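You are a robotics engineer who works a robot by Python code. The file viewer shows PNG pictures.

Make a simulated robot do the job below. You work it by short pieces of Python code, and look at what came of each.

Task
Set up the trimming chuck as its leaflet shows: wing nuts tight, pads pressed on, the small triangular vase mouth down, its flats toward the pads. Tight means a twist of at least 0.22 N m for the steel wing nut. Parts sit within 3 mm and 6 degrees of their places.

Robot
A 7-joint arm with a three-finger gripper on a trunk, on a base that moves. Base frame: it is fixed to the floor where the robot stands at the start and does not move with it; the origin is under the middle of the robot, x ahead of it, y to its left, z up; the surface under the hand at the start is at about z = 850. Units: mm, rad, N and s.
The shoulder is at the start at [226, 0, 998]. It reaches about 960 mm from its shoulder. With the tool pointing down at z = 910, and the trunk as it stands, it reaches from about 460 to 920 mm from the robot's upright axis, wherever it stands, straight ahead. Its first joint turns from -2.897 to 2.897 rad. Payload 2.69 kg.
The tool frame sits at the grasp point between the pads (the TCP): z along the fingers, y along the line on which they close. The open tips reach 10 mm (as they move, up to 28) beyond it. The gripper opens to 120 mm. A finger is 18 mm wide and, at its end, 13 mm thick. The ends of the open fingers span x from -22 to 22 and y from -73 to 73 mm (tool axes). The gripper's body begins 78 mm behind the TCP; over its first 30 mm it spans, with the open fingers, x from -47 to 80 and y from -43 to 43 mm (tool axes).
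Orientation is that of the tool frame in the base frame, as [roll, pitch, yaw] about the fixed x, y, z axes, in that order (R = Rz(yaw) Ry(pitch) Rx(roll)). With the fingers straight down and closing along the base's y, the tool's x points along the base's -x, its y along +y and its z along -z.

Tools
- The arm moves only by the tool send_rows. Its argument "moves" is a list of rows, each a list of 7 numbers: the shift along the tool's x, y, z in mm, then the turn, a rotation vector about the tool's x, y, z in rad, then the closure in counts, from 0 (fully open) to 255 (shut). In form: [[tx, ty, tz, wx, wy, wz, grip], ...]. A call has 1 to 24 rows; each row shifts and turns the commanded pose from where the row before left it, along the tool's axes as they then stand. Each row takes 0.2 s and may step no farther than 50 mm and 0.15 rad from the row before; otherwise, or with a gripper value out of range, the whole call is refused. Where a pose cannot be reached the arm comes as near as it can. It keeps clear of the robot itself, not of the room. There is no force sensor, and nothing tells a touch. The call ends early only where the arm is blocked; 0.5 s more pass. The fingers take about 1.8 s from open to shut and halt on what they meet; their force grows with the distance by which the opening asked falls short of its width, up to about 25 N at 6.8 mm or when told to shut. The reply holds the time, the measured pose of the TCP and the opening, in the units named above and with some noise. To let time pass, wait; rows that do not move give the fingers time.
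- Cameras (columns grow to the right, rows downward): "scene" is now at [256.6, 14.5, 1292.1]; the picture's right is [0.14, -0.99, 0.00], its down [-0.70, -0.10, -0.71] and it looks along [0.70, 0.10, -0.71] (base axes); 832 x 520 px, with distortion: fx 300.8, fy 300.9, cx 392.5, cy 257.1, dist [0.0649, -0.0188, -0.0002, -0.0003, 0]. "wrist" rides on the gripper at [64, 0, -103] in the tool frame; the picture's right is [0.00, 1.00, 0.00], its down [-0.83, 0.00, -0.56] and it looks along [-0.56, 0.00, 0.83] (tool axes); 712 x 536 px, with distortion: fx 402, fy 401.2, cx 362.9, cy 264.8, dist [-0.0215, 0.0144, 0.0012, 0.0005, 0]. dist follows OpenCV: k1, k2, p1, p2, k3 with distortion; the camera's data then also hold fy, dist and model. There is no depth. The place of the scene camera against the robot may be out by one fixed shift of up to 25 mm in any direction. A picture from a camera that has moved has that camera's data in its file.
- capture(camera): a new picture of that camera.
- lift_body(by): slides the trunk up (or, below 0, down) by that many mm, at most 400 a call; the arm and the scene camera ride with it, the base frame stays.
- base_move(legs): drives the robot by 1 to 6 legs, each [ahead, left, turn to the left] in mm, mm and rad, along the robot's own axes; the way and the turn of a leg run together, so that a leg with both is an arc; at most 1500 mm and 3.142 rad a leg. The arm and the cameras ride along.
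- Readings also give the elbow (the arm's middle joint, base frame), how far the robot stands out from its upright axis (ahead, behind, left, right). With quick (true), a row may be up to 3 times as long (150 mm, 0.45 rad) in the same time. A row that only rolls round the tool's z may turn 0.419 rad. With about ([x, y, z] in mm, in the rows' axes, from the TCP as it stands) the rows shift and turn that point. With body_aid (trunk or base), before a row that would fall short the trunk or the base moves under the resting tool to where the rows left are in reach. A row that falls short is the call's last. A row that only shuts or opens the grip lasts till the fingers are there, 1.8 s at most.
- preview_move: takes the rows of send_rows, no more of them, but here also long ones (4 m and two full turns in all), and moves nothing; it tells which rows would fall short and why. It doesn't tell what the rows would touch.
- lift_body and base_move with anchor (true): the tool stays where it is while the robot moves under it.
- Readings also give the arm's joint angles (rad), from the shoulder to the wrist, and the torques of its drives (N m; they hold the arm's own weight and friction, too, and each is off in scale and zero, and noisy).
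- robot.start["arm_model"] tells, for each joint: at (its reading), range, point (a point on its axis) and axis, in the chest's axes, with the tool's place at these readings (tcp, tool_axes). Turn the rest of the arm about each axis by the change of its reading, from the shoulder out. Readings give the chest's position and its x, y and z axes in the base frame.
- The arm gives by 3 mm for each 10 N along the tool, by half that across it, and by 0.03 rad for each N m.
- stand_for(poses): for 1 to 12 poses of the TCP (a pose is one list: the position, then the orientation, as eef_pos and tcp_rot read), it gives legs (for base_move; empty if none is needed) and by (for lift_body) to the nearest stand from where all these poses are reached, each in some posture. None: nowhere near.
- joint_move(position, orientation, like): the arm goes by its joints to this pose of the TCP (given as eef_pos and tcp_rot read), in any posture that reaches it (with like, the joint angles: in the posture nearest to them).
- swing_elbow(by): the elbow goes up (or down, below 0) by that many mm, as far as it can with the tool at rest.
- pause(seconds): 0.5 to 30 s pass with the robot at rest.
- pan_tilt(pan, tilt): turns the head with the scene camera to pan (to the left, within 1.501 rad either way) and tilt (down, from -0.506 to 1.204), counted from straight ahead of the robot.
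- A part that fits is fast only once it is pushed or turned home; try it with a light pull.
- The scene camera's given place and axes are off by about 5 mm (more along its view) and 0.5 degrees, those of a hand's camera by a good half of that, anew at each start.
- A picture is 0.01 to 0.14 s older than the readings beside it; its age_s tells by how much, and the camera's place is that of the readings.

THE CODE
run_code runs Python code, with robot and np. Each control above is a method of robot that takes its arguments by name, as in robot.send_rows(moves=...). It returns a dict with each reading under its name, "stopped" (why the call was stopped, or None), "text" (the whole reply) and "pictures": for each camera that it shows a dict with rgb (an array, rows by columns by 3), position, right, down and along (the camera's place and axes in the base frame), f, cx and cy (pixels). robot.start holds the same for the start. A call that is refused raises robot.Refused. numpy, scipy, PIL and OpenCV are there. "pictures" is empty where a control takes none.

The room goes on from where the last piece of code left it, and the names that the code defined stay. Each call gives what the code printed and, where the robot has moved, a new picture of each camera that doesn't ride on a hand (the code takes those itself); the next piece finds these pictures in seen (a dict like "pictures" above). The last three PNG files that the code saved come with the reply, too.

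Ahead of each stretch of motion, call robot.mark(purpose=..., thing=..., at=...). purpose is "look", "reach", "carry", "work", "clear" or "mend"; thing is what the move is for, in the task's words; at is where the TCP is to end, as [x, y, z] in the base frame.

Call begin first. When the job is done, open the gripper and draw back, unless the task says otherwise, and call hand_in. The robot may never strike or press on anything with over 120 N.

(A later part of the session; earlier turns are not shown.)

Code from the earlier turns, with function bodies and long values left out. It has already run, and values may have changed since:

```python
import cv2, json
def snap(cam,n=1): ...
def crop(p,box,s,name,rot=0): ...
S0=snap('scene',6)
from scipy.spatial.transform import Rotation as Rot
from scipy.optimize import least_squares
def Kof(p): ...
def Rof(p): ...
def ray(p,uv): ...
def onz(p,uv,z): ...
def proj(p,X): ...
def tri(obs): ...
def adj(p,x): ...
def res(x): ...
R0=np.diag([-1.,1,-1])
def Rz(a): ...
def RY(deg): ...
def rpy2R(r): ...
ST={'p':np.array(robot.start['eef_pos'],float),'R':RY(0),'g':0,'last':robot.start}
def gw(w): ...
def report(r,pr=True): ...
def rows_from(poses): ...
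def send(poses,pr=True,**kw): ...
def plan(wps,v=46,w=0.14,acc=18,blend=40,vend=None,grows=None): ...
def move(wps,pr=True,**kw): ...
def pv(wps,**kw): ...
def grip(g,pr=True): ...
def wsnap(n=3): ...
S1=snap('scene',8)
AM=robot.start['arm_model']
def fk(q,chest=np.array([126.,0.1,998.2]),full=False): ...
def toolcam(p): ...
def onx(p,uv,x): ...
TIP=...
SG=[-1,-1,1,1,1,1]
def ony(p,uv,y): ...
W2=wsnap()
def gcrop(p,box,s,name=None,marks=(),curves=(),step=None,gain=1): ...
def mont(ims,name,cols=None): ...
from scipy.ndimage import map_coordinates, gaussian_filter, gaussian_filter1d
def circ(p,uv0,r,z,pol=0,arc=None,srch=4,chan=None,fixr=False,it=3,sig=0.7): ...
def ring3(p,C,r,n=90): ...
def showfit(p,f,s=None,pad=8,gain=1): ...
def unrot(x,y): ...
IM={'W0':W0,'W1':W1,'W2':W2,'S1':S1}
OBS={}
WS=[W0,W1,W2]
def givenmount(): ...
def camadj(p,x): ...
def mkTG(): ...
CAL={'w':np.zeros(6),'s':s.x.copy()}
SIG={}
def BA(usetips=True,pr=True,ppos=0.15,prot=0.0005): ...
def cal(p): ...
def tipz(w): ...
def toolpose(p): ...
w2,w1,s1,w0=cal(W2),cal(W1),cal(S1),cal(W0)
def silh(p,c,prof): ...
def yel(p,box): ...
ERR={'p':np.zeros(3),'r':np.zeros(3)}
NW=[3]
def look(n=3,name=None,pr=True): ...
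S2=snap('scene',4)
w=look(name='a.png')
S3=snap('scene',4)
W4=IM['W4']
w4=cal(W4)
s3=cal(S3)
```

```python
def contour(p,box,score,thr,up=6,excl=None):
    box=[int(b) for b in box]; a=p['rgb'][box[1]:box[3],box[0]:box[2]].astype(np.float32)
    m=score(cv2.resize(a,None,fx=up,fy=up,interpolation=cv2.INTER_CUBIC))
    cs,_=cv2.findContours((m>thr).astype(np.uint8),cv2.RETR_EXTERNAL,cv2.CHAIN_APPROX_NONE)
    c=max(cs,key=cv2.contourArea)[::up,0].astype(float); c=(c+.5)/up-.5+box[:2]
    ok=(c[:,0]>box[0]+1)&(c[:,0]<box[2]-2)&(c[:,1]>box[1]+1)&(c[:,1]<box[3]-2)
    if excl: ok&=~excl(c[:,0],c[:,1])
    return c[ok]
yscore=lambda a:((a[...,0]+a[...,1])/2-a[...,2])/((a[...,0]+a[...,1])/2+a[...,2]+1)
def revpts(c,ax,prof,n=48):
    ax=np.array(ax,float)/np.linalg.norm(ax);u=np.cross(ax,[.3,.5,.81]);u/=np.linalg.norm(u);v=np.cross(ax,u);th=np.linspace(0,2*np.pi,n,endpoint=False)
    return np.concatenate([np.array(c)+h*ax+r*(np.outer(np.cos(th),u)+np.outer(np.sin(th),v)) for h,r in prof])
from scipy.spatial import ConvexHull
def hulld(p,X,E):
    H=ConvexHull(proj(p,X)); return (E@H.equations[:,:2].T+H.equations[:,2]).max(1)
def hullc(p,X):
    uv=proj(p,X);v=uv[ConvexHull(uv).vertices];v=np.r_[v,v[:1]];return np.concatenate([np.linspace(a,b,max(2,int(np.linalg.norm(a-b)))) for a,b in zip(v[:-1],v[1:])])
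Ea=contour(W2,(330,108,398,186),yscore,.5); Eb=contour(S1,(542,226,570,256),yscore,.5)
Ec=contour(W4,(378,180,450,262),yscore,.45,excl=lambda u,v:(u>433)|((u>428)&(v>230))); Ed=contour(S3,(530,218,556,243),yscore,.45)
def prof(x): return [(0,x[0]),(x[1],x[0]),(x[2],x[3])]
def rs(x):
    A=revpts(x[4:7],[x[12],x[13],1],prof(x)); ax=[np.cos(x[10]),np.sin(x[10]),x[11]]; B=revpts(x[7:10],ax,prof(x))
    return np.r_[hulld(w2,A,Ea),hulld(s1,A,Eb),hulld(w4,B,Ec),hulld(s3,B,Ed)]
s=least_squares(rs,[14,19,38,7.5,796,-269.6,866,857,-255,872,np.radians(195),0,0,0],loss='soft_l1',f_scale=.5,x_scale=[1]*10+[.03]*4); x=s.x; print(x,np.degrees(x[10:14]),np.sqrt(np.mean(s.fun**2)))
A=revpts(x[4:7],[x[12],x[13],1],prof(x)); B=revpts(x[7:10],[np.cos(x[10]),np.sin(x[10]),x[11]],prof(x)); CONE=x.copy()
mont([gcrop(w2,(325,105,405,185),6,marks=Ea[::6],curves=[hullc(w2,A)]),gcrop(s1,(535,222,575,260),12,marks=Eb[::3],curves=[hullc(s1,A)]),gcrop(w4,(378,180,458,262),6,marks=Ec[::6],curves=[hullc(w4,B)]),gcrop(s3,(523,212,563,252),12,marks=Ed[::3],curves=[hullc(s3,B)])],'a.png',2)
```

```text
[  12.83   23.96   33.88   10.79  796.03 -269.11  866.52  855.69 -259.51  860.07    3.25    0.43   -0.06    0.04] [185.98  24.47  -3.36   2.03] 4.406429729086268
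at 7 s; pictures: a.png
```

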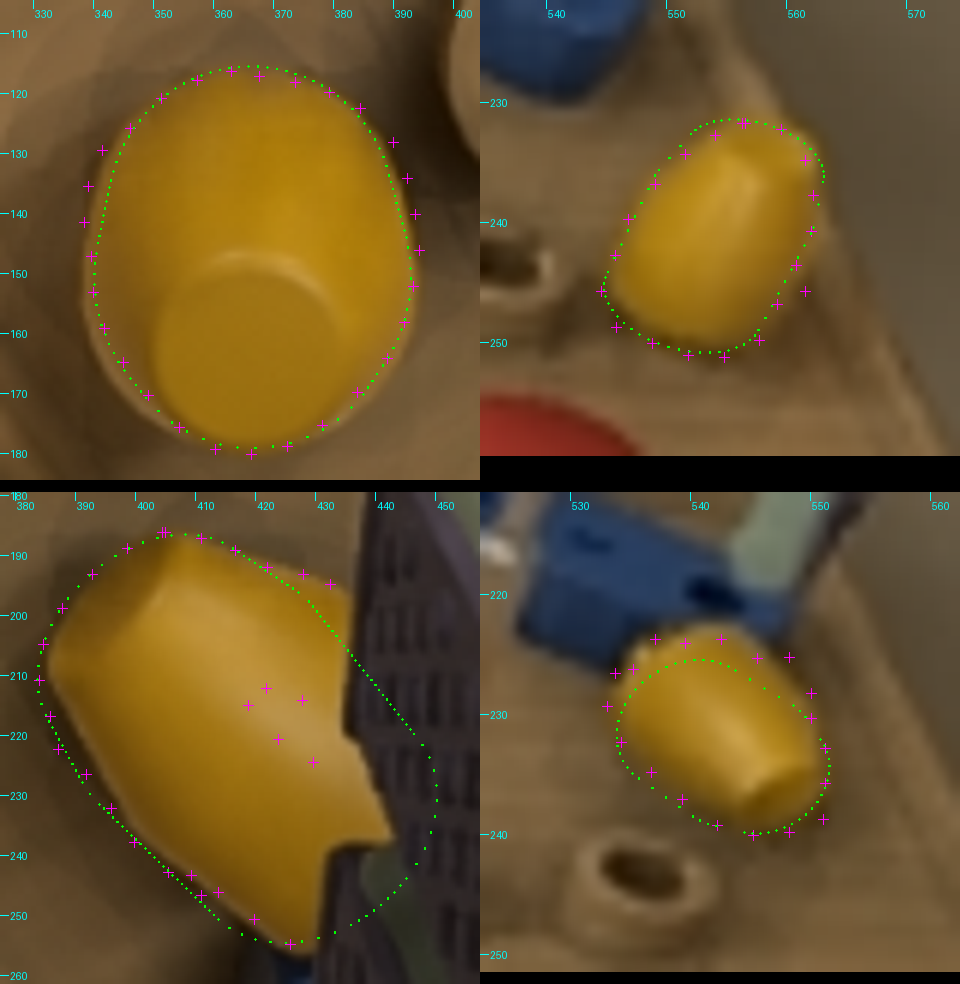

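```python
def edges(p,a,n,sr,chan=None,pol=0,sig=.6):
    key=('sm',sig)
    img=p['rgb'].astype(float)
    if chan is not None: img=(img@np.array(chan,float))[...,None]
    elif pol: img=img.mean(2)[...,None]
    lo=np.maximum(a.min(0)-sr-8,0).astype(int); hi=(a.max(0)+sr+8).astype(int)
    img=gaussian_filter(img[lo[1]:hi[1],lo[0]:hi[0]],(sig,sig,0))
    t=np.arange(-sr-.5,sr+.51,.1);Q=a[:,None]+t[None,:,None]*n[:,None]
    pr=np.stack([map_coordinates(img[...,j],[Q[...,1]-lo[1],Q[...,0]-lo[0]],order=1,mode='nearest') for j in range(img.shape[2])],-1)
    g=gaussian_filter1d(pr,5,axis=1,order=1,mode='nearest'); g=pol*g[...,0] if pol else np.linalg.norm(g,axis=2)
    i=g[:,4:-4].argmax(1)+4; k=np.arange(len(a)); return Q[k,i],g[k,i]*10
def hulledges(p,X,sr,excl=None,**kw):
    uv=proj(p,X);v=uv[ConvexHull(uv).vertices];v=np.r_[v,v[:1]]
    d=np.diff(v,axis=0);L=np.linalg.norm(d,axis=1);S=np.r_[0,np.cumsum(L)];s=np.arange(0,S[-1],max(1.,S[-1]/200));j=np.searchsorted(S,s,'right')-1
    a=v[j]+d[j]*((s-S[j])/L[j])[:,None];n=np.c_[d[j,1],-d[j,0]]/L[j,None]
    ok=(a[:,0]>3)&(a[:,1]>3)&(a[:,0]<p['rgb'].shape[1]-4)&(a[:,1]<p['rgb'].shape[0]-4)
    if excl: ok&=~excl(a[:,0],a[:,1])
    E,g=edges(p,a[ok],n[ok],sr,**kw); return E[g>.25*np.median(g)]
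x=np.array([14,19,37.5,7.5,796,-269.6,866,857.5,-255.5,871,np.radians(194),0.05,0,0])
for sr in (3,2,1.5):
    A=revpts(x[4:7],[x[12],x[13],1],prof(x)); B=revpts(x[7:10],[np.cos(x[10]),np.sin(x[10]),x[11]],prof(x)); ch=dict(chan=[1,1,-1.2],pol=-1)
    Ea=hulledges(w2,A,sr,**ch);Eb=hulledges(s1,A,sr,**ch);Ec=hulledges(w4,B,sr,excl=lambda u,v:(u>433)|((u>428)&(v>230)),**ch);Ed=hulledges(s3,B,sr,**ch)
    s=least_squares(rs,x,loss='soft_l1',f_scale=.3,x_scale=[1]*10+[.03]*4); x=s.x; print(x,np.degrees(x[10:14]),np.sqrt(np.mean(s.fun**2)))
A=revpts(x[4:7],[x[12],x[13],1],prof(x)); B=revpts(x[7:10],[np.cos(x[10]),np.sin(x[10]),x[11]],prof(x)); CONE=x.copy()
mont([gcrop(w2,(325,105,405,185),6,marks=Ea[::6],curves=[hullc(w2,A)]),gcrop(s1,(535,222,575,260),12,marks=Eb[::3],curves=[hullc(s1,A)]),gcrop(w4,(378,180,458,262),6,marks=Ec[::6],curves=[hullc(w4,B)]),gcrop(s3,(523,212,563,252),12,marks=Ed[::3],curves=[hullc(s3,B)])],'a.png',2)
```

```text
[  13.83   17.14   33.83    7.92  796.26 -269.5   869.98  853.2  -254.33  871.7     3.42    0.06   -0.02    0.01] [196.12   3.28  -1.28   0.67] 0.44755704463747215
[  13.8    17.51   32.78    8.18  796.26 -269.48  869.82  851.48 -253.43  872.81    3.45    0.06   -0.02    0.01] [197.88   3.28  -1.05   0.43] 0.36525117461775597
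[  13.82   17.31   32.42    8.14  796.28 -269.49  869.8   850.76 -253.29  873.4     3.46    0.06   -0.01    0.  ] [198.21   3.6   -0.83   0.27] 0.31036041152439353
at 7 s; pictures: a.png
```

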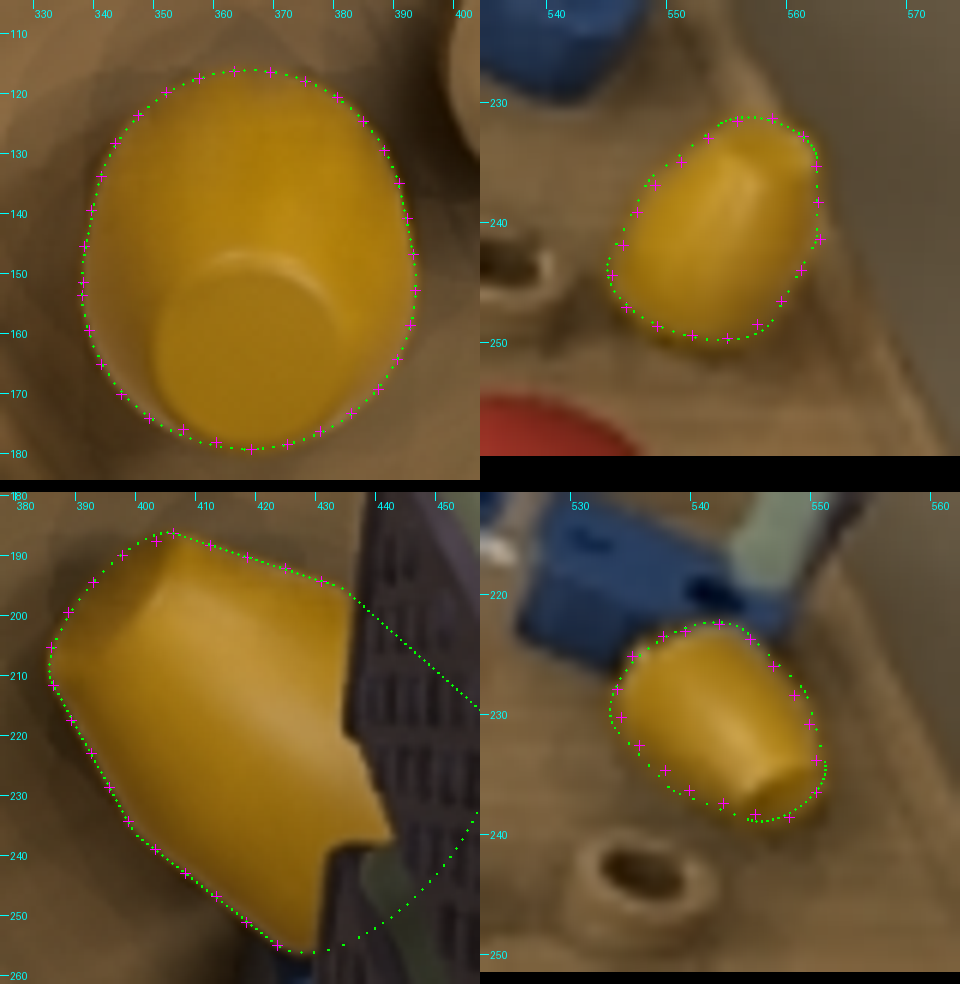

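```python
LIM=np.array(AM['range'])
def ik(p,R,q0,q3=None):
    ch=np.array(ST['last']['chest position'])
    def f(q):
        a,B=fk(q,ch); return np.r_[a-p,300*Rot.from_matrix(B@R.T).as_rotvec(),(1e-3*(q-q0) if q3 is None else [100*(q[2]-q3)])]
    s=least_squares(f,q0); return s.x,np.linalg.norm(s.fun[:6])
def RT(yaw,tilt): return Rz(np.radians(yaw))@Rot.from_euler('y',-np.radians(tilt)).as_matrix()@R0
print(RT(0,30))
q0=np.array(ST['last']['joint angles'])
Rp=RT(17.5,30); Pp=np.array([843,-257,871.])-22*Rp[:,2]
Ri=RT(17.5,60); Pi=np.array([798,-237,880.])-22*Ri[:,2]
for P,R in((Pp,Rp),(Pi,Ri),(Pi,RT(0,60)),(Pi,RT(-20,60))):
    for q3 in(-1.6,-1.2,-.8,-.4,0):
        q,e=ik(P,R,q0,q3); print(q3,q,round(e,1),fk(q,full=True)[2][3])
    print()
pv([(Pp-70*Rp[:,2],Rp),(Pp,Rp)])
pv([(Pp-70*Rp[:,2],Rp),(Pp,Rp),(Pp+[-20,0,50],RT(10,45)),(Pi+[0,0,30],RT(0,60)),(Pi,)])
```

```text
[[-0.87  0.    0.5 ]
 [ 0.    1.    0.  ]
 [-0.5   0.   -0.87]]
-1.6 [ 1.28  1.82 -1.6   1.46 -1.25  1.05 -3.29] 0.0 [ 359.8  -324.52 1085.1 ]
-1.2 [ 1.22  1.47 -1.2   1.46 -1.67  1.4  -3.25] 0.0 [ 380.3  -326.13  973.78]
-0.8 [ 1.05  1.2  -0.8   1.46 -2.02  1.71 -3.33] 0.0 [ 420.77 -285.2   890.98]
-0.4 [ 0.81  1.05 -0.4   1.46 -2.36  1.92 -3.49] 0.0 [ 463.64 -227.45  847.95]
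0 [ 0.54  1.01 -0.    1.46 -2.7   2.06 -3.7 ] 0.0 [ 503.05 -165.74  835.19]

-1.6 [ 1.66  1.65 -1.6   1.92 -1.41  0.47 -3.25] 0.0 [ 228.55 -360.55 1025.6 ]
-1.2 [ 1.57  1.13 -1.2   1.92 -1.78  1.   -3.27] 0.0 [ 258.8  -330.47  855.12]
-0.8 [ 1.33  0.81 -0.8   1.92 -1.99  1.35 -3.39] 0.0 [ 316.94 -264.65  769.14]
-0.4 [ 1.03  0.67 -0.4   1.92 -2.15  1.57 -3.51] 0.0 [ 367.   -206.58  736.99]
0 [ 0.7   0.63  0.    1.92 -2.31  1.73 -3.64] 0.0 [ 410.2  -155.82  728.78]

-1.6 [ 1.65  1.67 -1.6   2.08 -2.18  0.61 -2.33] 0.0 [ 234.55 -359.94 1031.75]
-1.2 [ 1.54  1.06 -1.2   2.08 -2.23  1.11 -2.81] 0.0 [ 268.84 -318.82  833.02]
-0.8 [ 1.27  0.73 -0.8   2.08 -2.38  1.4  -3.08] 0.0 [ 326.07 -239.94  746.82]
-0.4 [ 0.95  0.59 -0.4   2.08 -2.5   1.56 -3.27] 0.0 [ 370.22 -177.55  718.07]
0 [ 0.61  0.56 -0.    2.08 -2.62  1.66 -3.42] 0.0 [ 406.69 -125.3   711.05]

-1.6 [ 1.53  1.68 -1.6   2.16 -2.5   1.02 -1.81] 0.0 [ 277.41 -355.94 1035.88]
-1.2 [ 1.41  1.02 -1.2   2.16 -2.65  1.39 -2.42] 0.0 [ 308.26 -303.97  820.42]
-0.8 [ 1.13  0.69 -0.8   2.16 -2.82  1.55 -2.78] 0.0 [ 354.18 -212.88  735.44]
-0.4 [ 0.8   0.55 -0.4   2.16 -2.95  1.61 -3.  ] 0.0 [ 387.29 -145.16  708.87]
0 [ 0.45  0.52 -0.    2.16 -3.06  1.63 -3.18] 0.0 [413.97 -89.74 702.52]

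11 rows; would fall short: row 7, 8, 9 (row 7: joint 7 at its end (1 is at the shoulder); short by 1.0 mm and 0.07 rad; another posture of the arm reaches the last pose; with body_aid the robot looks for a place from which the rows are in reach)
16 rows; would fall short: row 7, 8, 9 (row 7: joint 7 at its end (1 is at the shoulder); short by 1.0 mm and 0.087 rad; another posture of the arm reaches the last pose; with body_aid the robot looks for a place from which the rows are in reach)
at 7 s; pictures: scene
```

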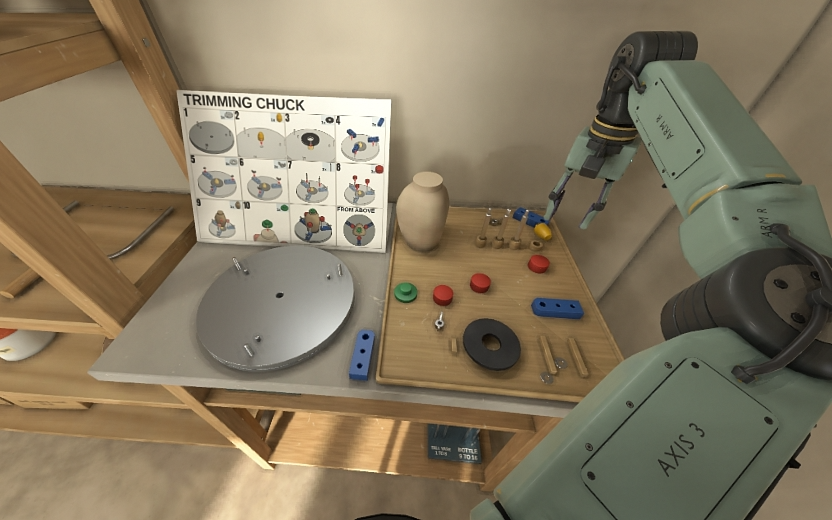

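```python
print('corner floor',onz(w2,unrot(826,738),0),onz(w4,unrot(838,715),0),'skirt',onz(w2,unrot(1090,1065),0),onz(s1,(571,440),0),onz(s1,(583,465),0))
def planeline(p,a,b):
    n=np.cross(ray(p,a),ray(p,b));return n/np.linalg.norm(n),p['position']
n1,o1=planeline(s1,(610,296),(715,153)); n2,o2=planeline(w1,unrot(1045,715),unrot(1420,315))
print('corner xy',np.linalg.solve([n1[:2],n2[:2]],[n1@(o1-[0,0,900]),n2@(o2-[0,0,900])]),n1,n2)
for uv in[(89,373),(400,397),(652,416),(552,208),(395,202)]: print(uv,onz(s1,uv,850))
print(onz(w2,unrot(553,400),850),onz(w1,unrot(928,360),850),onz(w1,unrot(440,378),850))
def ikb(p,R,q0,q3,b):
    ch=np.array([126.,0,998.5])+b
    def f(q):
        a,B=fk(q,ch); return np.r_[a-p,300*Rot.from_matrix(B@R.T).as_rotvec(),100*(q[2]-q3)]
    s=least_squares(f,q0); return s.x,round(np.linalg.norm(s.fun[:6]),1)
for b in([0,-100,0],[30,-130,0],[40,-160,0],[60,-120,0]):
    print(b)
    for nm,P,R in(('pick',Pp,Rp),('pre',Pp-70*Rp[:,2],Rp),('ins',Pi,RT(10,60)),('wash',[505,-200,885],RY(0)),('studL',[633,362,940],RY(0)),('vase',[584,253,1060],RY(0))):
        print('  ',nm,*ikb(np.array(P),R,q0,-1.45,np.array(b)))
```

```text
corner floor [ 985.98 -590.21    0.  ] [ 996.69 -613.79    0.  ] skirt [ 517.85 -628.77    0.  ] [ 711.97 -622.16    0.  ] [ 636.96 -640.84    0.  ]
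corner xy [ 999.82 -602.12] [-0.63 -0.78  0.04] [-0.75 -0.66  0.01]
(89, 373) [422.73 481.44 850.  ]
(400, 397) [445.23  15.88 850.  ]
(652, 416) [ 473.49 -330.86  850.  ]
(552, 208) [ 968.19 -314.62  850.  ]
(395, 202) [939.72  87.55 850.  ]
[ 960.57 -300.55  850.  ] [ 961.42 -302.06  850.  ] [946.06 -26.76 850.  ]
[0, -100, 0]
   pick [ 1.21  1.7  -1.45  1.65 -1.51  1.16 -2.98] 0.0
   pre [ 1.32  1.89 -1.45  1.7  -1.3   1.12 -3.02] 0.0
   ins [ 1.54  1.4  -1.45  2.18 -2.17  0.84 -2.54] 0.0
   wash [ 1.91  2.8  -1.44  2.42 -0.46  0.83 -3.02] 1.5
   studL [-0.25  1.83 -1.45  1.16 -1.38  1.78 -1.7 ] 0.0
   vase [ 0.1   2.21 -1.45  1.46 -0.94  1.73 -1.69] 0.0
[30, -130, 0]
   pick [ 1.26  1.73 -1.45  1.8  -1.53  1.15 -2.86] 0.0
   pre [ 1.38  1.96 -1.45  1.85 -1.27  1.06 -2.92] 0.0
   ins [ 1.57  1.37 -1.45  2.31 -2.24  0.91 -2.45] 0.0
   wash [ 1.84  2.47 -1.31  2.51 -0.78  1.01 -2.6 ] 9.3
   studL [-0.33  1.82 -1.45  1.14 -1.39  1.78 -1.64] 0.0
   vase [ 0.01  2.2  -1.45  1.45 -0.95  1.74 -1.6 ] 0.0
[40, -160, 0]
   pick [ 1.24  1.74 -1.45  1.87 -1.55  1.14 -2.77] 0.0
   pre [ 1.37  2.   -1.45  1.92 -1.27  1.03 -2.84] 0.0
   ins [ 1.53  1.36 -1.45  2.38 -2.31  0.98 -2.36] 0.0
   wash [ 1.74  2.36 -1.26  2.55 -0.85  1.09 -2.39] 11.2
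   studL [-0.43  1.81 -1.45  1.02 -1.42  1.8  -1.66] 0.0
   vase [-0.1   2.16 -1.45  1.38 -1.    1.78 -1.56] 0.0
[60, -120, 0]
   pick [ 1.35  1.75 -1.45  1.89 -1.5   1.12 -2.86] 0.0
   pre [ 1.48  2.01 -1.45  1.93 -1.21  1.01 -2.95] 0.0
   ins [ 1.67  1.36 -1.45  2.38 -2.21  0.91 -2.49] 0.0
   wash [ 1.92  2.3  -1.24  2.57 -0.88  1.14 -2.53] 12.2
   studL [-0.28  1.84 -1.45  1.28 -1.34  1.76 -1.54] 0.0
   vase [ 0.07  2.28 -1.45  1.56 -0.86  1.67 -1.57] 0.0
at 7 s; pictures: none, as the robot has not moved
```

```python
robot.mark(purpose='mend',thing='yellow centring cone (tipped over)',at=[832,-260,890])
r=robot.base_move(legs=[[10,-125,0]],anchor=True); print(r['text']); report(r)
w=look()
Rp=RT(16.5,30)
pv([(Pp-60*Rp[:,2],Rp,gw(42)),(Pp,Rp)])
```

```text
clock: 9.9
eef_pos: [797.0, -268.6, 965.2]
tcp_rot: [3.139, -0.002, 2.618]
gripper_width: 48.5
joint angles: [0.935, 1.836, -1.365, 1.311, -1.356, 1.833, -2.187]
joint torques: [-0.68, 18.76, 9.59, -2.32, 0.03, -0.11, 0.13]
elbow: [468.7, -380.8, 1101.4]
trunk travel left (down, up): [-575.0, 38.0]
robot x, y, heading: [8.1, -123.1, 0.001]
stands out: [836.0, 306.0, 306.0, 324.0]
chest position: [135.3, -123.9, 997.2]
chest axes: [[1.0, 0.0, 0.0001], [0.0, 1.0, 0.0], [-0.0001, 0.0, 1.0]]
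head pan, tilt: [0.143, 0.784]
t 9.9 p [ 797.  -268.6  965.2] err [1.08 0.43 0.52] rot err deg [0.19 0.02 0.  ] w 48.5 g 153 
   q [0.935, 1.836, -1.365, 1.311, -1.356, 1.833, -2.187] tq [-0.68, 18.76, 9.59, -2.32, 0.03, -0.11, 0.13] stop None
W5 tool [ 797.69 -269.32  965.03] err [ 1.77 -0.29  0.34] rot [0.1  0.23 0.08]
10 rows; every row is in reach
at 10 s; pictures: scene
```

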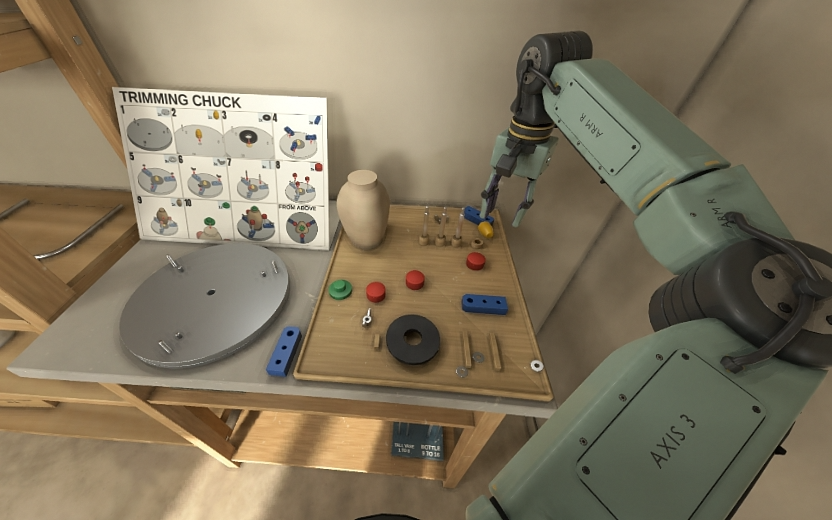

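```python
W5=IM['W5']; w5=cal(W5)
f=circ(w5,(797.9,-237.1,0),7.2,870.2,1); print('sock W5',f['c'],f['r']); OBS['W5','sock']=f['uv']
f=circ(w4,(797.9,-237.1,0),7.2,870.2,1); print('sock W4',f['c'],f['r']); OBS['W4','sock']=f['uv']
def speck(p,uv,r=4):
    u,v=int(round(uv[0])),int(round(uv[1])); a=gaussian_filter(p['rgb'].astype(float).mean(2),1.)-gaussian_filter(p['rgb'].astype(float).mean(2),4)
    sub=a[v-r:v+r+1,u-r:u+r+1]; j,i=np.unravel_index(sub.argmax(),sub.shape); u,v=u-r+i,v-r+j
    dx=(a[v,u-1]-a[v,u+1])/(2*(a[v,u-1]-2*a[v,u]+a[v,u+1])); dy=(a[v-1,u]-a[v+1,u])/(2*(a[v-1,u]-2*a[v,u]+a[v+1,u])); return np.array([u+dx,v+dy])
for k,ob in {'sp1':{'W2':(835,890),'W3':(898,787),'W4':(850,857)},'sp2':{'W2':(793,1020),'W3':(847,967),'W4':(806,994)},'sp3':{'W2':(720,693),'W3':(732,538),'W4':(724,653)}}.items():
    for im,xy in ob.items(): OBS[im,k]=speck(IM[im],unrot(*xy))
    print(k,tri([(cal(IM[im]),OBS[im,k]) for im in ob]))
a=np.array([np.cos(np.radians(197)),np.sin(np.radians(197)),0]); sh=np.array([852,-254,872.])
def conegrip(sh,a,R,h0=4,x0=-3.5): return sh+h0*a-x0*R[:,0]-28*R[:,2]
Pp=conegrip(sh,a,Rp); print(Pp)
move([(Pp-42*Rp[:,2],Rp,gw(42))],acc=14)
w=look(name='a.png')
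```

```text
sock W5 [ 798.72 -237.38  870.2 ] 6.875353777410238
sock W4 [ 798.68 -237.32  870.2 ] 6.954012874837186
sp1 (array([ 757.59, -293.38,  843.45]), [array([0.1, 0.9]), array([0.4, 0.8]), array([-0.4, -1.6])])
sp2 (array([ 736.87, -267.31,  833.72]), [array([-0.2,  0.9]), array([0.8, 1.9]), array([-0.3, -2.4])])
sp3 (array([ 821.93, -293.6 ,  849.94]), [array([0.8, 0.7]), array([-1.2,  0.2]), array([ 0.1, -0.9])])
[ 831.85 -260.01  894.5 ]
t 12.3 p [ 813.3 -265.6  930.8] err [ 1.59  0.37 -0.07] rot err deg [ 0.26  0.29 -0.01] w 42.2 g 166 
   q [1.22, 1.611, -1.255, 1.751, -1.597, 1.368, -2.882] tq [-0.48, 16.66, 11.06, -1.87, -0.14, -0.91, 0.04] stop None
W6 tool [ 811.77 -265.55  930.88] err [0.06 0.42 0.01] rot [0.22 0.23 0.01]
at 12 s; pictures: scene, a.png
```

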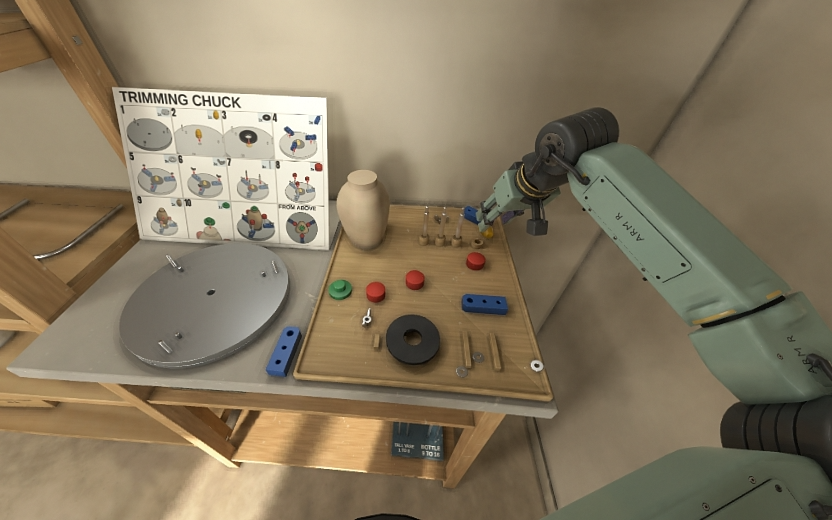

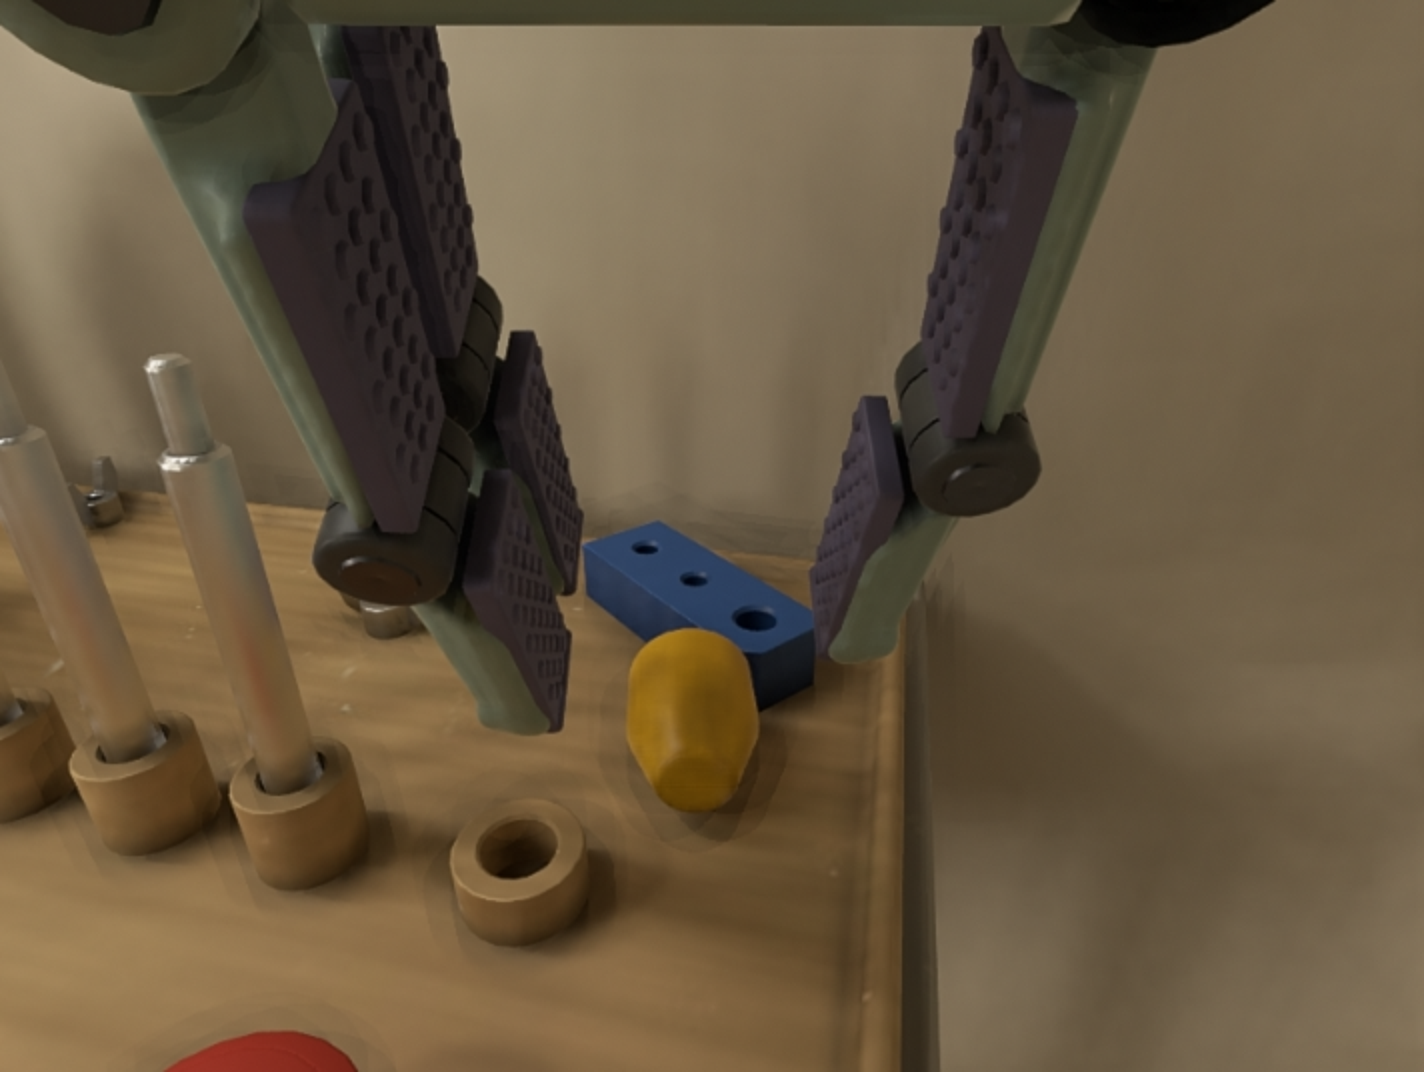

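```python
W6=IM['W6']; w6=cal(W6); W3=IM['W3']; w3=cal(W3); S4=snap('scene',4); IM['S4']=S4; s4=cal(S4)
ims=[]
def addc(im,k,X,r,pol=1,**kw):
    p=cal(IM[im]); f=circ(p,X if len(X)==3 else X,r,X[2] if len(X)==3 else kw.pop('z'),pol,**kw); OBS[im,k]=f['uv']; print(im,k,f['c'],round(f['r'],2),round(f['rms'],2)); ims.append(showfit(p,f)); return f
X=CAL['X']
addc('W6','sock',X['sock'],7.1,srch=6); addc('W6','s3big',X['s3big'],5.1,srch=5); addc('W4','nut2',X['nut2'],3.5); addc('W5','nut2',X['nut2'],3.5);addc('W3','nut2',X['nut2'],3.5,srch=5)
addc('W6','s3mid',unrot(694,579),3.5,z=875.8); addc('W6','s3end',unrot(645,547),3.6,z=875.8); addc('W1','s3mid',unrot(842,421),3.5,z=875.8); addc('W1','s3end',unrot(801,400),3.6,z=875.8)
for k,r,pol in(('red1',18,0),('red2',18,0),('red3',18,0),('s2big',5,1),('s2mid',3.3,1),('s2end',3.3,1),('hole',6.5,1),('s1big',5.2,1),('vase',28,0)): addc('S4',k,X[k],r,pol,srch=2.5)
OBS['W6','sp1']=speck(W6,unrot(867,997)); OBS['W6','sp3']=speck(W6,unrot(833,873))
mont(ims,'a.png',5)
OBS['W4','rod3']=np.array(unrot(195,812)); OBS['W6','rod3']=np.array(unrot(167,359)); SIG['W4','rod3']=SIG['W6','rod3']=1
for im in('W2','W4','W3','W6'):
    print(im,[onz(cal(IM[im]),OBS[im,k],857)[:2] for k in('sp1','sp2','sp3') if (im,k) in OBS])
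```

```text
W6 sock [ 797.03 -237.37  870.2 ] 6.84 0.18
W6 s3big [ 873.86 -262.95  875.91] 4.85 0.24
W4 nut2 [ 870.61 -157.95  868.14] 3.52 0.19
W5 nut2 [ 870.68 -157.97  868.14] 3.53 0.2
W3 nut2 [ 868.58 -156.38  868.14] 3.27 0.13
W6 s3mid [ 889.04 -242.48  875.8 ] 3.03 0.29
W6 s3end [ 902.92 -223.73  875.8 ] 3.05 0.24
W1 s3mid [ 891.03 -241.9   875.8 ] 3.18 0.12
W1 s3end [ 904.94 -222.79  875.8 ] 3.32 0.12
S4 red1 [628.77 -41.4  876.68] 17.82 0.08
S4 red2 [ 669.45 -110.91  875.84] 17.96 0.12
S4 red3 [ 737.86 -230.2   876.27] 18.07 0.11
S4 s2big [ 628.27 -212.18  875.75] 4.94 0.09
S4 s2mid [ 629.6  -237.57  875.69] 3.12 0.11
S4 s2end [ 630.75 -261.42  875.7 ] 3.09 0.14
S4 hole [584.21 250.8  872.07] 5.91 0.09
S4 s1big [524.28  82.04 868.71] 5.06 0.09
S4 vase [ 785.92    7.67 1012.93] 27.81 0.09
W2 [array([ 756.21, -290.07]), array([ 736.94, -264.36]), array([ 818.82, -292.13])]
W4 [array([ 757.12, -290.09]), array([ 737.89, -264.52]), array([ 819.63, -292.04])]
W3 [array([ 755.4 , -288.37]), array([ 736.06, -262.69]), array([ 818.14, -290.35])]
W6 [array([ 795.57, -299.91]), array([ 819.06, -291.14])]
at 12 s; pictures: a.png
```

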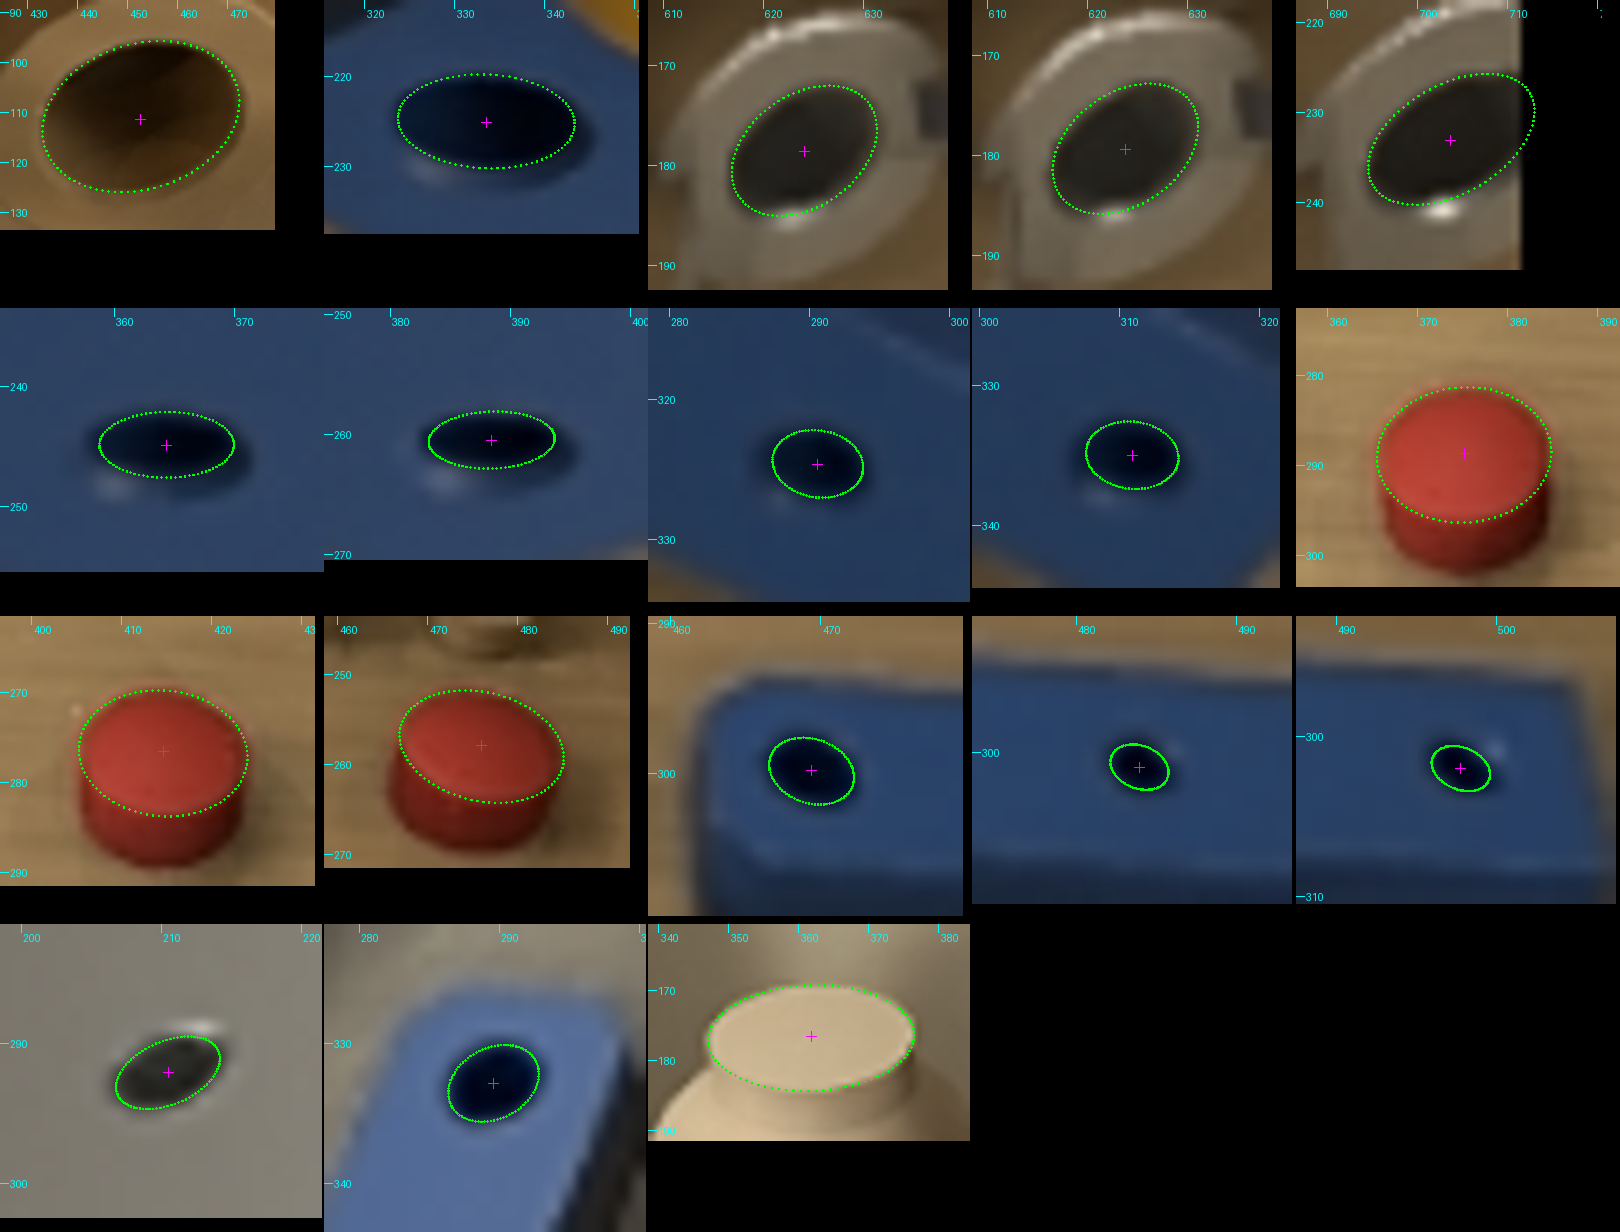

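```python
del OBS['W6','sp1'],OBS['W3','nut2']
for k,p in IM.items(): p['id']=k
def fused(p):
    """camera pose averaged from picture pose and TCP reading"""
    TG=CAL['TG']; q=dict(p); q['position']=(p['position']+p['tp']+p['tR']@TG['position'])/2
    R=Rot.from_matrix([Rof(p),p['tR']@Rof(TG)]).mean().as_matrix(); q['right'],q['down'],q['along']=R.T; return q
PADJ={}
def wadj(p,e):
    """shift/turn about the TCP, base axes"""
    q=dict(p); D=Rot.from_rotvec(e[3:6]).as_matrix(); q['position']=p['tp']+D@(p['position']-p['tp'])+e[:3]; q['right'],q['down'],q['along']=(D@Rof(p)).T; return q
def cal(p):
    e=PADJ.get(p.get('id'),np.zeros(6))
    if p['f']>350: return camadj(wadj(fused(p),e),CAL['w'])
    return adj(p,CAL['s']+e)
def toolof(c):
    T=CAL['T']; R=Rof(c)@Rof(T).T; return c['position']-R@T['position'],R
from scipy.sparse import lil_matrix
def fproj(pos,R,p,X):
    Y=(X-pos)@R; x=Y[:,0]/Y[:,2]; y=Y[:,1]/Y[:,2]; k1,k2,p1,p2,k3=p['dist']; r2=x*x+y*y; d=1+k1*r2+k2*r2*r2
    return np.c_[p['f']*(x*d+2*p1*x*y+p2*(r2+2*x*x))+p['cx'],p['fy']*(y*d+p1*(r2+2*y*y)+2*p2*x*y)+p['cy']]
SAMEZ=[['red1','red2','red3'],['s2big','s2mid','s2end','s3big','s3mid','s3end'],['sp1','sp2','sp3'],['nut1','nut2'],['rod1','rod3']]
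def BA(pr=True,only=None):
    CAL['TG']=TG=mkTG()
    names=sorted({k for im,k in OBS if sum(1 for i2,k2 in OBS if k2==k)>1}); ims=sorted({im for im,k in OBS if k in names}); ws=list(TIP)
    base={im:(fused(IM[im]) if im[0]=='W' else IM[im]) for im in ims}; Rb={im:Rof(base[im]) for im in ims}; RG=Rof(TG)
    def cams(x):
        E=x[12:n0].reshape(-1,6).copy(); D=Rot.from_rotvec(E[:,3:]).as_matrix(); Dw=Rot.from_rotvec(x[3:6]).as_matrix(); o={}
        for j,im in enumerate(ims):
            b=base[im]
            if im[0]=='W': R=D[j]@Rb[im]; o[im]=(b['tp']+D[j]@(b['position']-b['tp'])+E[j,:3]+R@x[:3],R@Dw)
            else: o[im]=(b['position']+x[6:9]+E[j,:3],Rot.from_rotvec(x[9:12]+E[j,3:]).as_matrix()@Rb[im])
        return o,Dw
    n0=12+6*len(ims); n1=n0+3*len(names)
    X0=[tri([(cal(IM[im]),OBS[im,k]) for im in ims if (im,k) in OBS])[0] for k in names]
    x0=np.r_[CAL['w'],CAL['s'],np.ravel([PADJ.get(im,np.zeros(6)) for im in ims]),np.ravel(X0),0,0,[tipz(w) for w in ws]]
    idx={im:[j for j,k in enumerate(names) if (im,k) in OBS] for im in ims}
    UV={im:np.array([OBS[im,names[j]] for j in idx[im]]) for im in ims}; SGs={im:np.array([SIG.get((im,names[j]),.35) for j in idx[im]])[:,None] for im in ims}
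    pri=np.array([[.45]*3+[.0013]*3 if im[0]=='W' else [.7]*3+[.001]*3 for im in ims]); sz=[[names.index(k) for k in g if k in names] for g in SAMEZ]
    def res(x):
        C,Dw=cams(x);X=x[n0:n1].reshape(-1,3);out=[((fproj(*C[im],IM[im],X[idx[im]])-UV[im])/SGs[im]).ravel() for im in ims]
        dy,dx=x[n1:n1+2]
        for j,w in enumerate(ws):
            P=np.array([[xx+dx*e,sg*(w/2+dy),x[n1+2+j]] for xx,sg,e in zip([9,-9,22,4,-4,-22],SG,[1,-1,1,-1,1,-1])])
            out.append(((fproj(TG['position']+RG@x[:3],RG@Dw,TG,P)-TIP[w])/0.8).ravel())
        out+=[x[:3]/2.5,x[3:6]/.005,x[6:9]/20,x[9:12]/.009,(x[12:n0].reshape(-1,6)/pri).ravel(),[dy/1,dx/.5,(x[n1+2]-10)/.7]]+[(X[g,2]-X[g,2].mean())/.15 for g in sz if len(g)>1]
        return np.concatenate(out)
    s=least_squares(res,x0,x_scale='jac',loss='soft_l1',f_scale=2,max_nfev=30); x=s.x
    cov=np.linalg.pinv(s.jac.T@s.jac); sd=np.sqrt(np.diag(cov))
    CAL['w'],CAL['s']=x[:6].copy(),x[6:12].copy(); CAL['T']=camadj(TG,x[:6])
    for j,im in enumerate(ims): PADJ[im]=x[12+6*j:18+6*j].copy()
    X={k:x[n0+3*j:n0+3*j+3].copy() for j,k in enumerate(names)}; CAL['X']=X
    if pr:
        print('cost',round(s.cost,1),'wrist',x[:3],np.degrees(x[3:6]),'sd',sd[:3],np.degrees(sd[3:6]),'\nscene',x[6:9],np.degrees(x[9:12]),'cam in tool',CAL['T']['position'],'given',TG['position'])
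        print('tips dy,dx',x[n1:n1+2],ws,x[n1+2:])
        for j,k in enumerate(names):
            if only is None or k in only: print(k,X[k],'sd',sd[n0+3*j:n0+3*j+3],'maxres',round(max(np.abs(proj(cal(IM[im]),X[k])-OBS[im,k]).max() for im in ims if (im,k) in OBS),2))
BA()
for k in PADJ:
    if k[0]=='W': tp,tR=toolof(cal(IM[k])); print(k,'true-cmd',tp-IM[k]['cp'],np.degrees(Rot.from_matrix(tR@IM[k]['cR'].T).as_rotvec()))
w2,w4,w6,s3,s1=[cal(q) for q in(W2,W4,W6,S3,S1)]
x=CONE.copy()
def axl(x): return [np.cos(x[10]),np.sin(x[10]),x[11]]
def rs(x):
    A=revpts(x[4:7],[x[12],x[13],1],prof(x)); B=revpts(x[7:10],axl(x),prof(x))
    return np.r_[hulld(w2,A,Ea),hulld(s1,A,Eb),hulld(w4,B,Ec),hulld(w6,B,Ee)]
for sr in (4,2,1.5):
    B=revpts(x[7:10],axl(x),prof(x)); Ee=hulledges(w6,B,sr,**ch)
    s=least_squares(rs,x,loss='soft_l1',f_scale=.3,x_scale=[1]*10+[.03]*4); x=s.x
print(x,np.degrees(x[10:14]),np.sqrt(np.mean(s.fun**2))); CONE=x.copy()
gcrop(w6,(320,120,410,235),6,'a.png',marks=Ee[::6],curves=[hullc(w6,revpts(x[7:10],axl(x),prof(x)))])
```

```text
cost 18.5 wrist [-0.21 -5.28  0.64] [ 0.08 -0.19  0.14] sd [0.28 0.44 0.61] [0.1  0.1  0.07] 
scene [13.07 -9.61 15.68] [-0.19 -0.4  -0.28] cam in tool [ 68.87  -0.66 -98.55] given [  64.83   -0.43 -102.01]
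tips dy,dx [0.16 0.03] [119.9, 79.5, 59.6] [ 9.64 23.14 26.63]
hole [584.65 254.55 870.5 ] sd [0.92 1.32 2.21] maxres 0.2
nut1 [567.86 -35.99 867.54] sd [0.52 0.53 0.9 ] maxres 0.09
nut2 [ 870.81 -156.98  867.54] sd [0.6  0.45 0.88] maxres 0.24
red1 [629.36 -40.67 875.36] sd [0.56 0.48 0.87] maxres 0.07
red2 [ 669.49 -110.54  875.35] sd [0.46 0.41 0.86] maxres 0.06
red3 [ 738.53 -229.78  875.35] sd [0.54 0.44 0.87] maxres 0.11
rod1 [ 791.44 -119.97  954.35] sd [0.52 0.36 0.75] maxres 0.34
rod3 [ 796.22 -191.86  954.38] sd [0.39 0.29 0.73] maxres 1.35
s1big [524.25  83.8  867.09] sd [0.62 0.58 1.56] maxres 0.1
s2big [ 628.15 -212.29  874.83] sd [0.43 0.43 0.8 ] maxres 0.14
s2end [ 631.08 -261.59  874.81] sd [0.45 0.47 0.81] maxres 0.1
s2mid [ 629.58 -237.76  874.82] sd [0.44 0.45 0.81] maxres 0.19
s3big [ 876.05 -262.57  874.84] sd [0.67 0.33 0.8 ] maxres 0.17
s3end [ 905.52 -222.83  874.79] sd [0.84 0.44 0.8 ] maxres 0.13
s3mid [ 891.46 -241.85  874.8 ] sd [0.8  0.39 0.8 ] maxres 0.16
sock [ 798.53 -236.8   869.17] sd [0.45 0.28 0.81] maxres 0.17
sp1 [ 756.52 -289.17  858.17] sd [0.42 0.33 0.92] maxres 0.07
sp2 [ 737.38 -263.74  858.17] sd [0.41 0.29 0.92] maxres 0.14
sp3 [ 818.69 -291.17  858.18] sd [0.58 0.32 0.89] maxres 0.12
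vase [ 787.1     8.62 1012.91] sd [1.69 0.51 1.34] maxres 0.06
W0 true-cmd [ 0.11 -0.12  0.08] [-0.02 -0.06 -0.04]
W1 true-cmd [ 0.43 -0.83 -1.05] [ 0.19 -0.05  0.16]
W2 true-cmd [ 0.39 -0.26 -0.7 ] [0.16 0.03 0.03]
W3 true-cmd [ 1.06 -0.27  3.46] [ 0.31 -0.5   0.03]
W4 true-cmd [ 1.43 -0.24  0.18] [0.23 0.13 0.02]
W5 true-cmd [1.04 0.11 0.27] [0.17 0.11 0.04]
W6 true-cmd [ 0.72  0.37 -0.  ] [0.28 0.22 0.01]
[  13.86   17.79   32.57    8.28  796.9  -269.15  868.58  851.38 -252.86  872.01    3.47    0.03   -0.03    0.01] [198.95   1.51  -1.61   0.51] 0.3074644415940167
at 12 s; pictures: a.png
```

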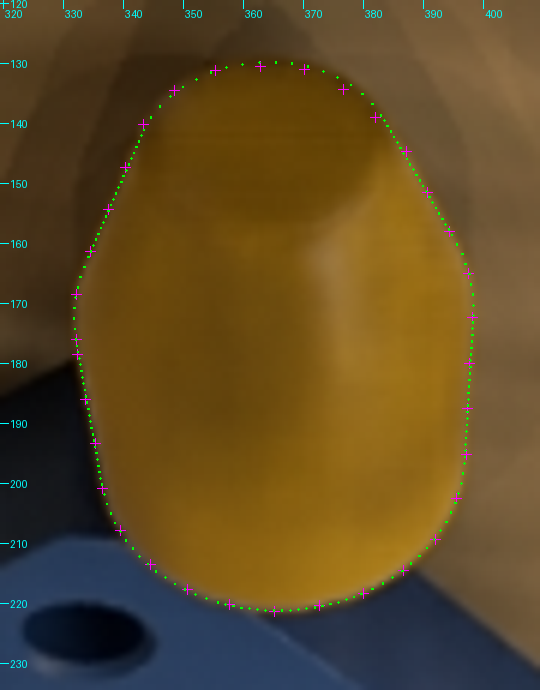

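```python
def look(n=3,name=None,pr=True):
    p=wsnap(n); WS.append(p); k='W%d'%NW[0]; NW[0]+=1; IM[k]=p; p['id']=k
    c=cal(p); tp,tR=toolof(c); ERR['p']=tp-ST['p']; ERR['r']=Rot.from_matrix(tR@ST['R'].T).as_rotvec()
    if pr: print(k,'tool',tp,'err',ERR['p'],'rot',np.degrees(ERR['r']))
    if name: crop(p,(0,0,712,536),2,name,180)
    return c
def intool(p):
    q=dict(p); q.update({k:CAL['T'][k] for k in('position','right','down','along')}); return q
a=np.array([np.cos(np.radians(199)),np.sin(np.radians(199)),0]); sh=np.array([851.4,-252.9,872.])
Rp=RT(18.5,30); Pp=conegrip(sh,a,Rp,3,-3.5)-[.7,.4,0]
move([(Pp,Rp,gw(42))],acc=5,v=14)
w=look(name='a.png')
```

```text
t 13.5 p [ 834.  -258.6  895.1] err [2.29 1.08 0.6 ] rot err deg [0.36 0.1  0.14] w 42.2 g 166 
   q [1.182, 1.564, -1.311, 1.712, -1.642, 1.312, -2.93] tq [0.53, 16.8, 11.47, -0.47, -0.27, -1.03, 0.04] stop None
W7 tool [ 832.95 -259.29  895.38] err [1.23 0.39 0.88] rot [0.33 0.02 0.11]
at 14 s; pictures: scene, a.png
```

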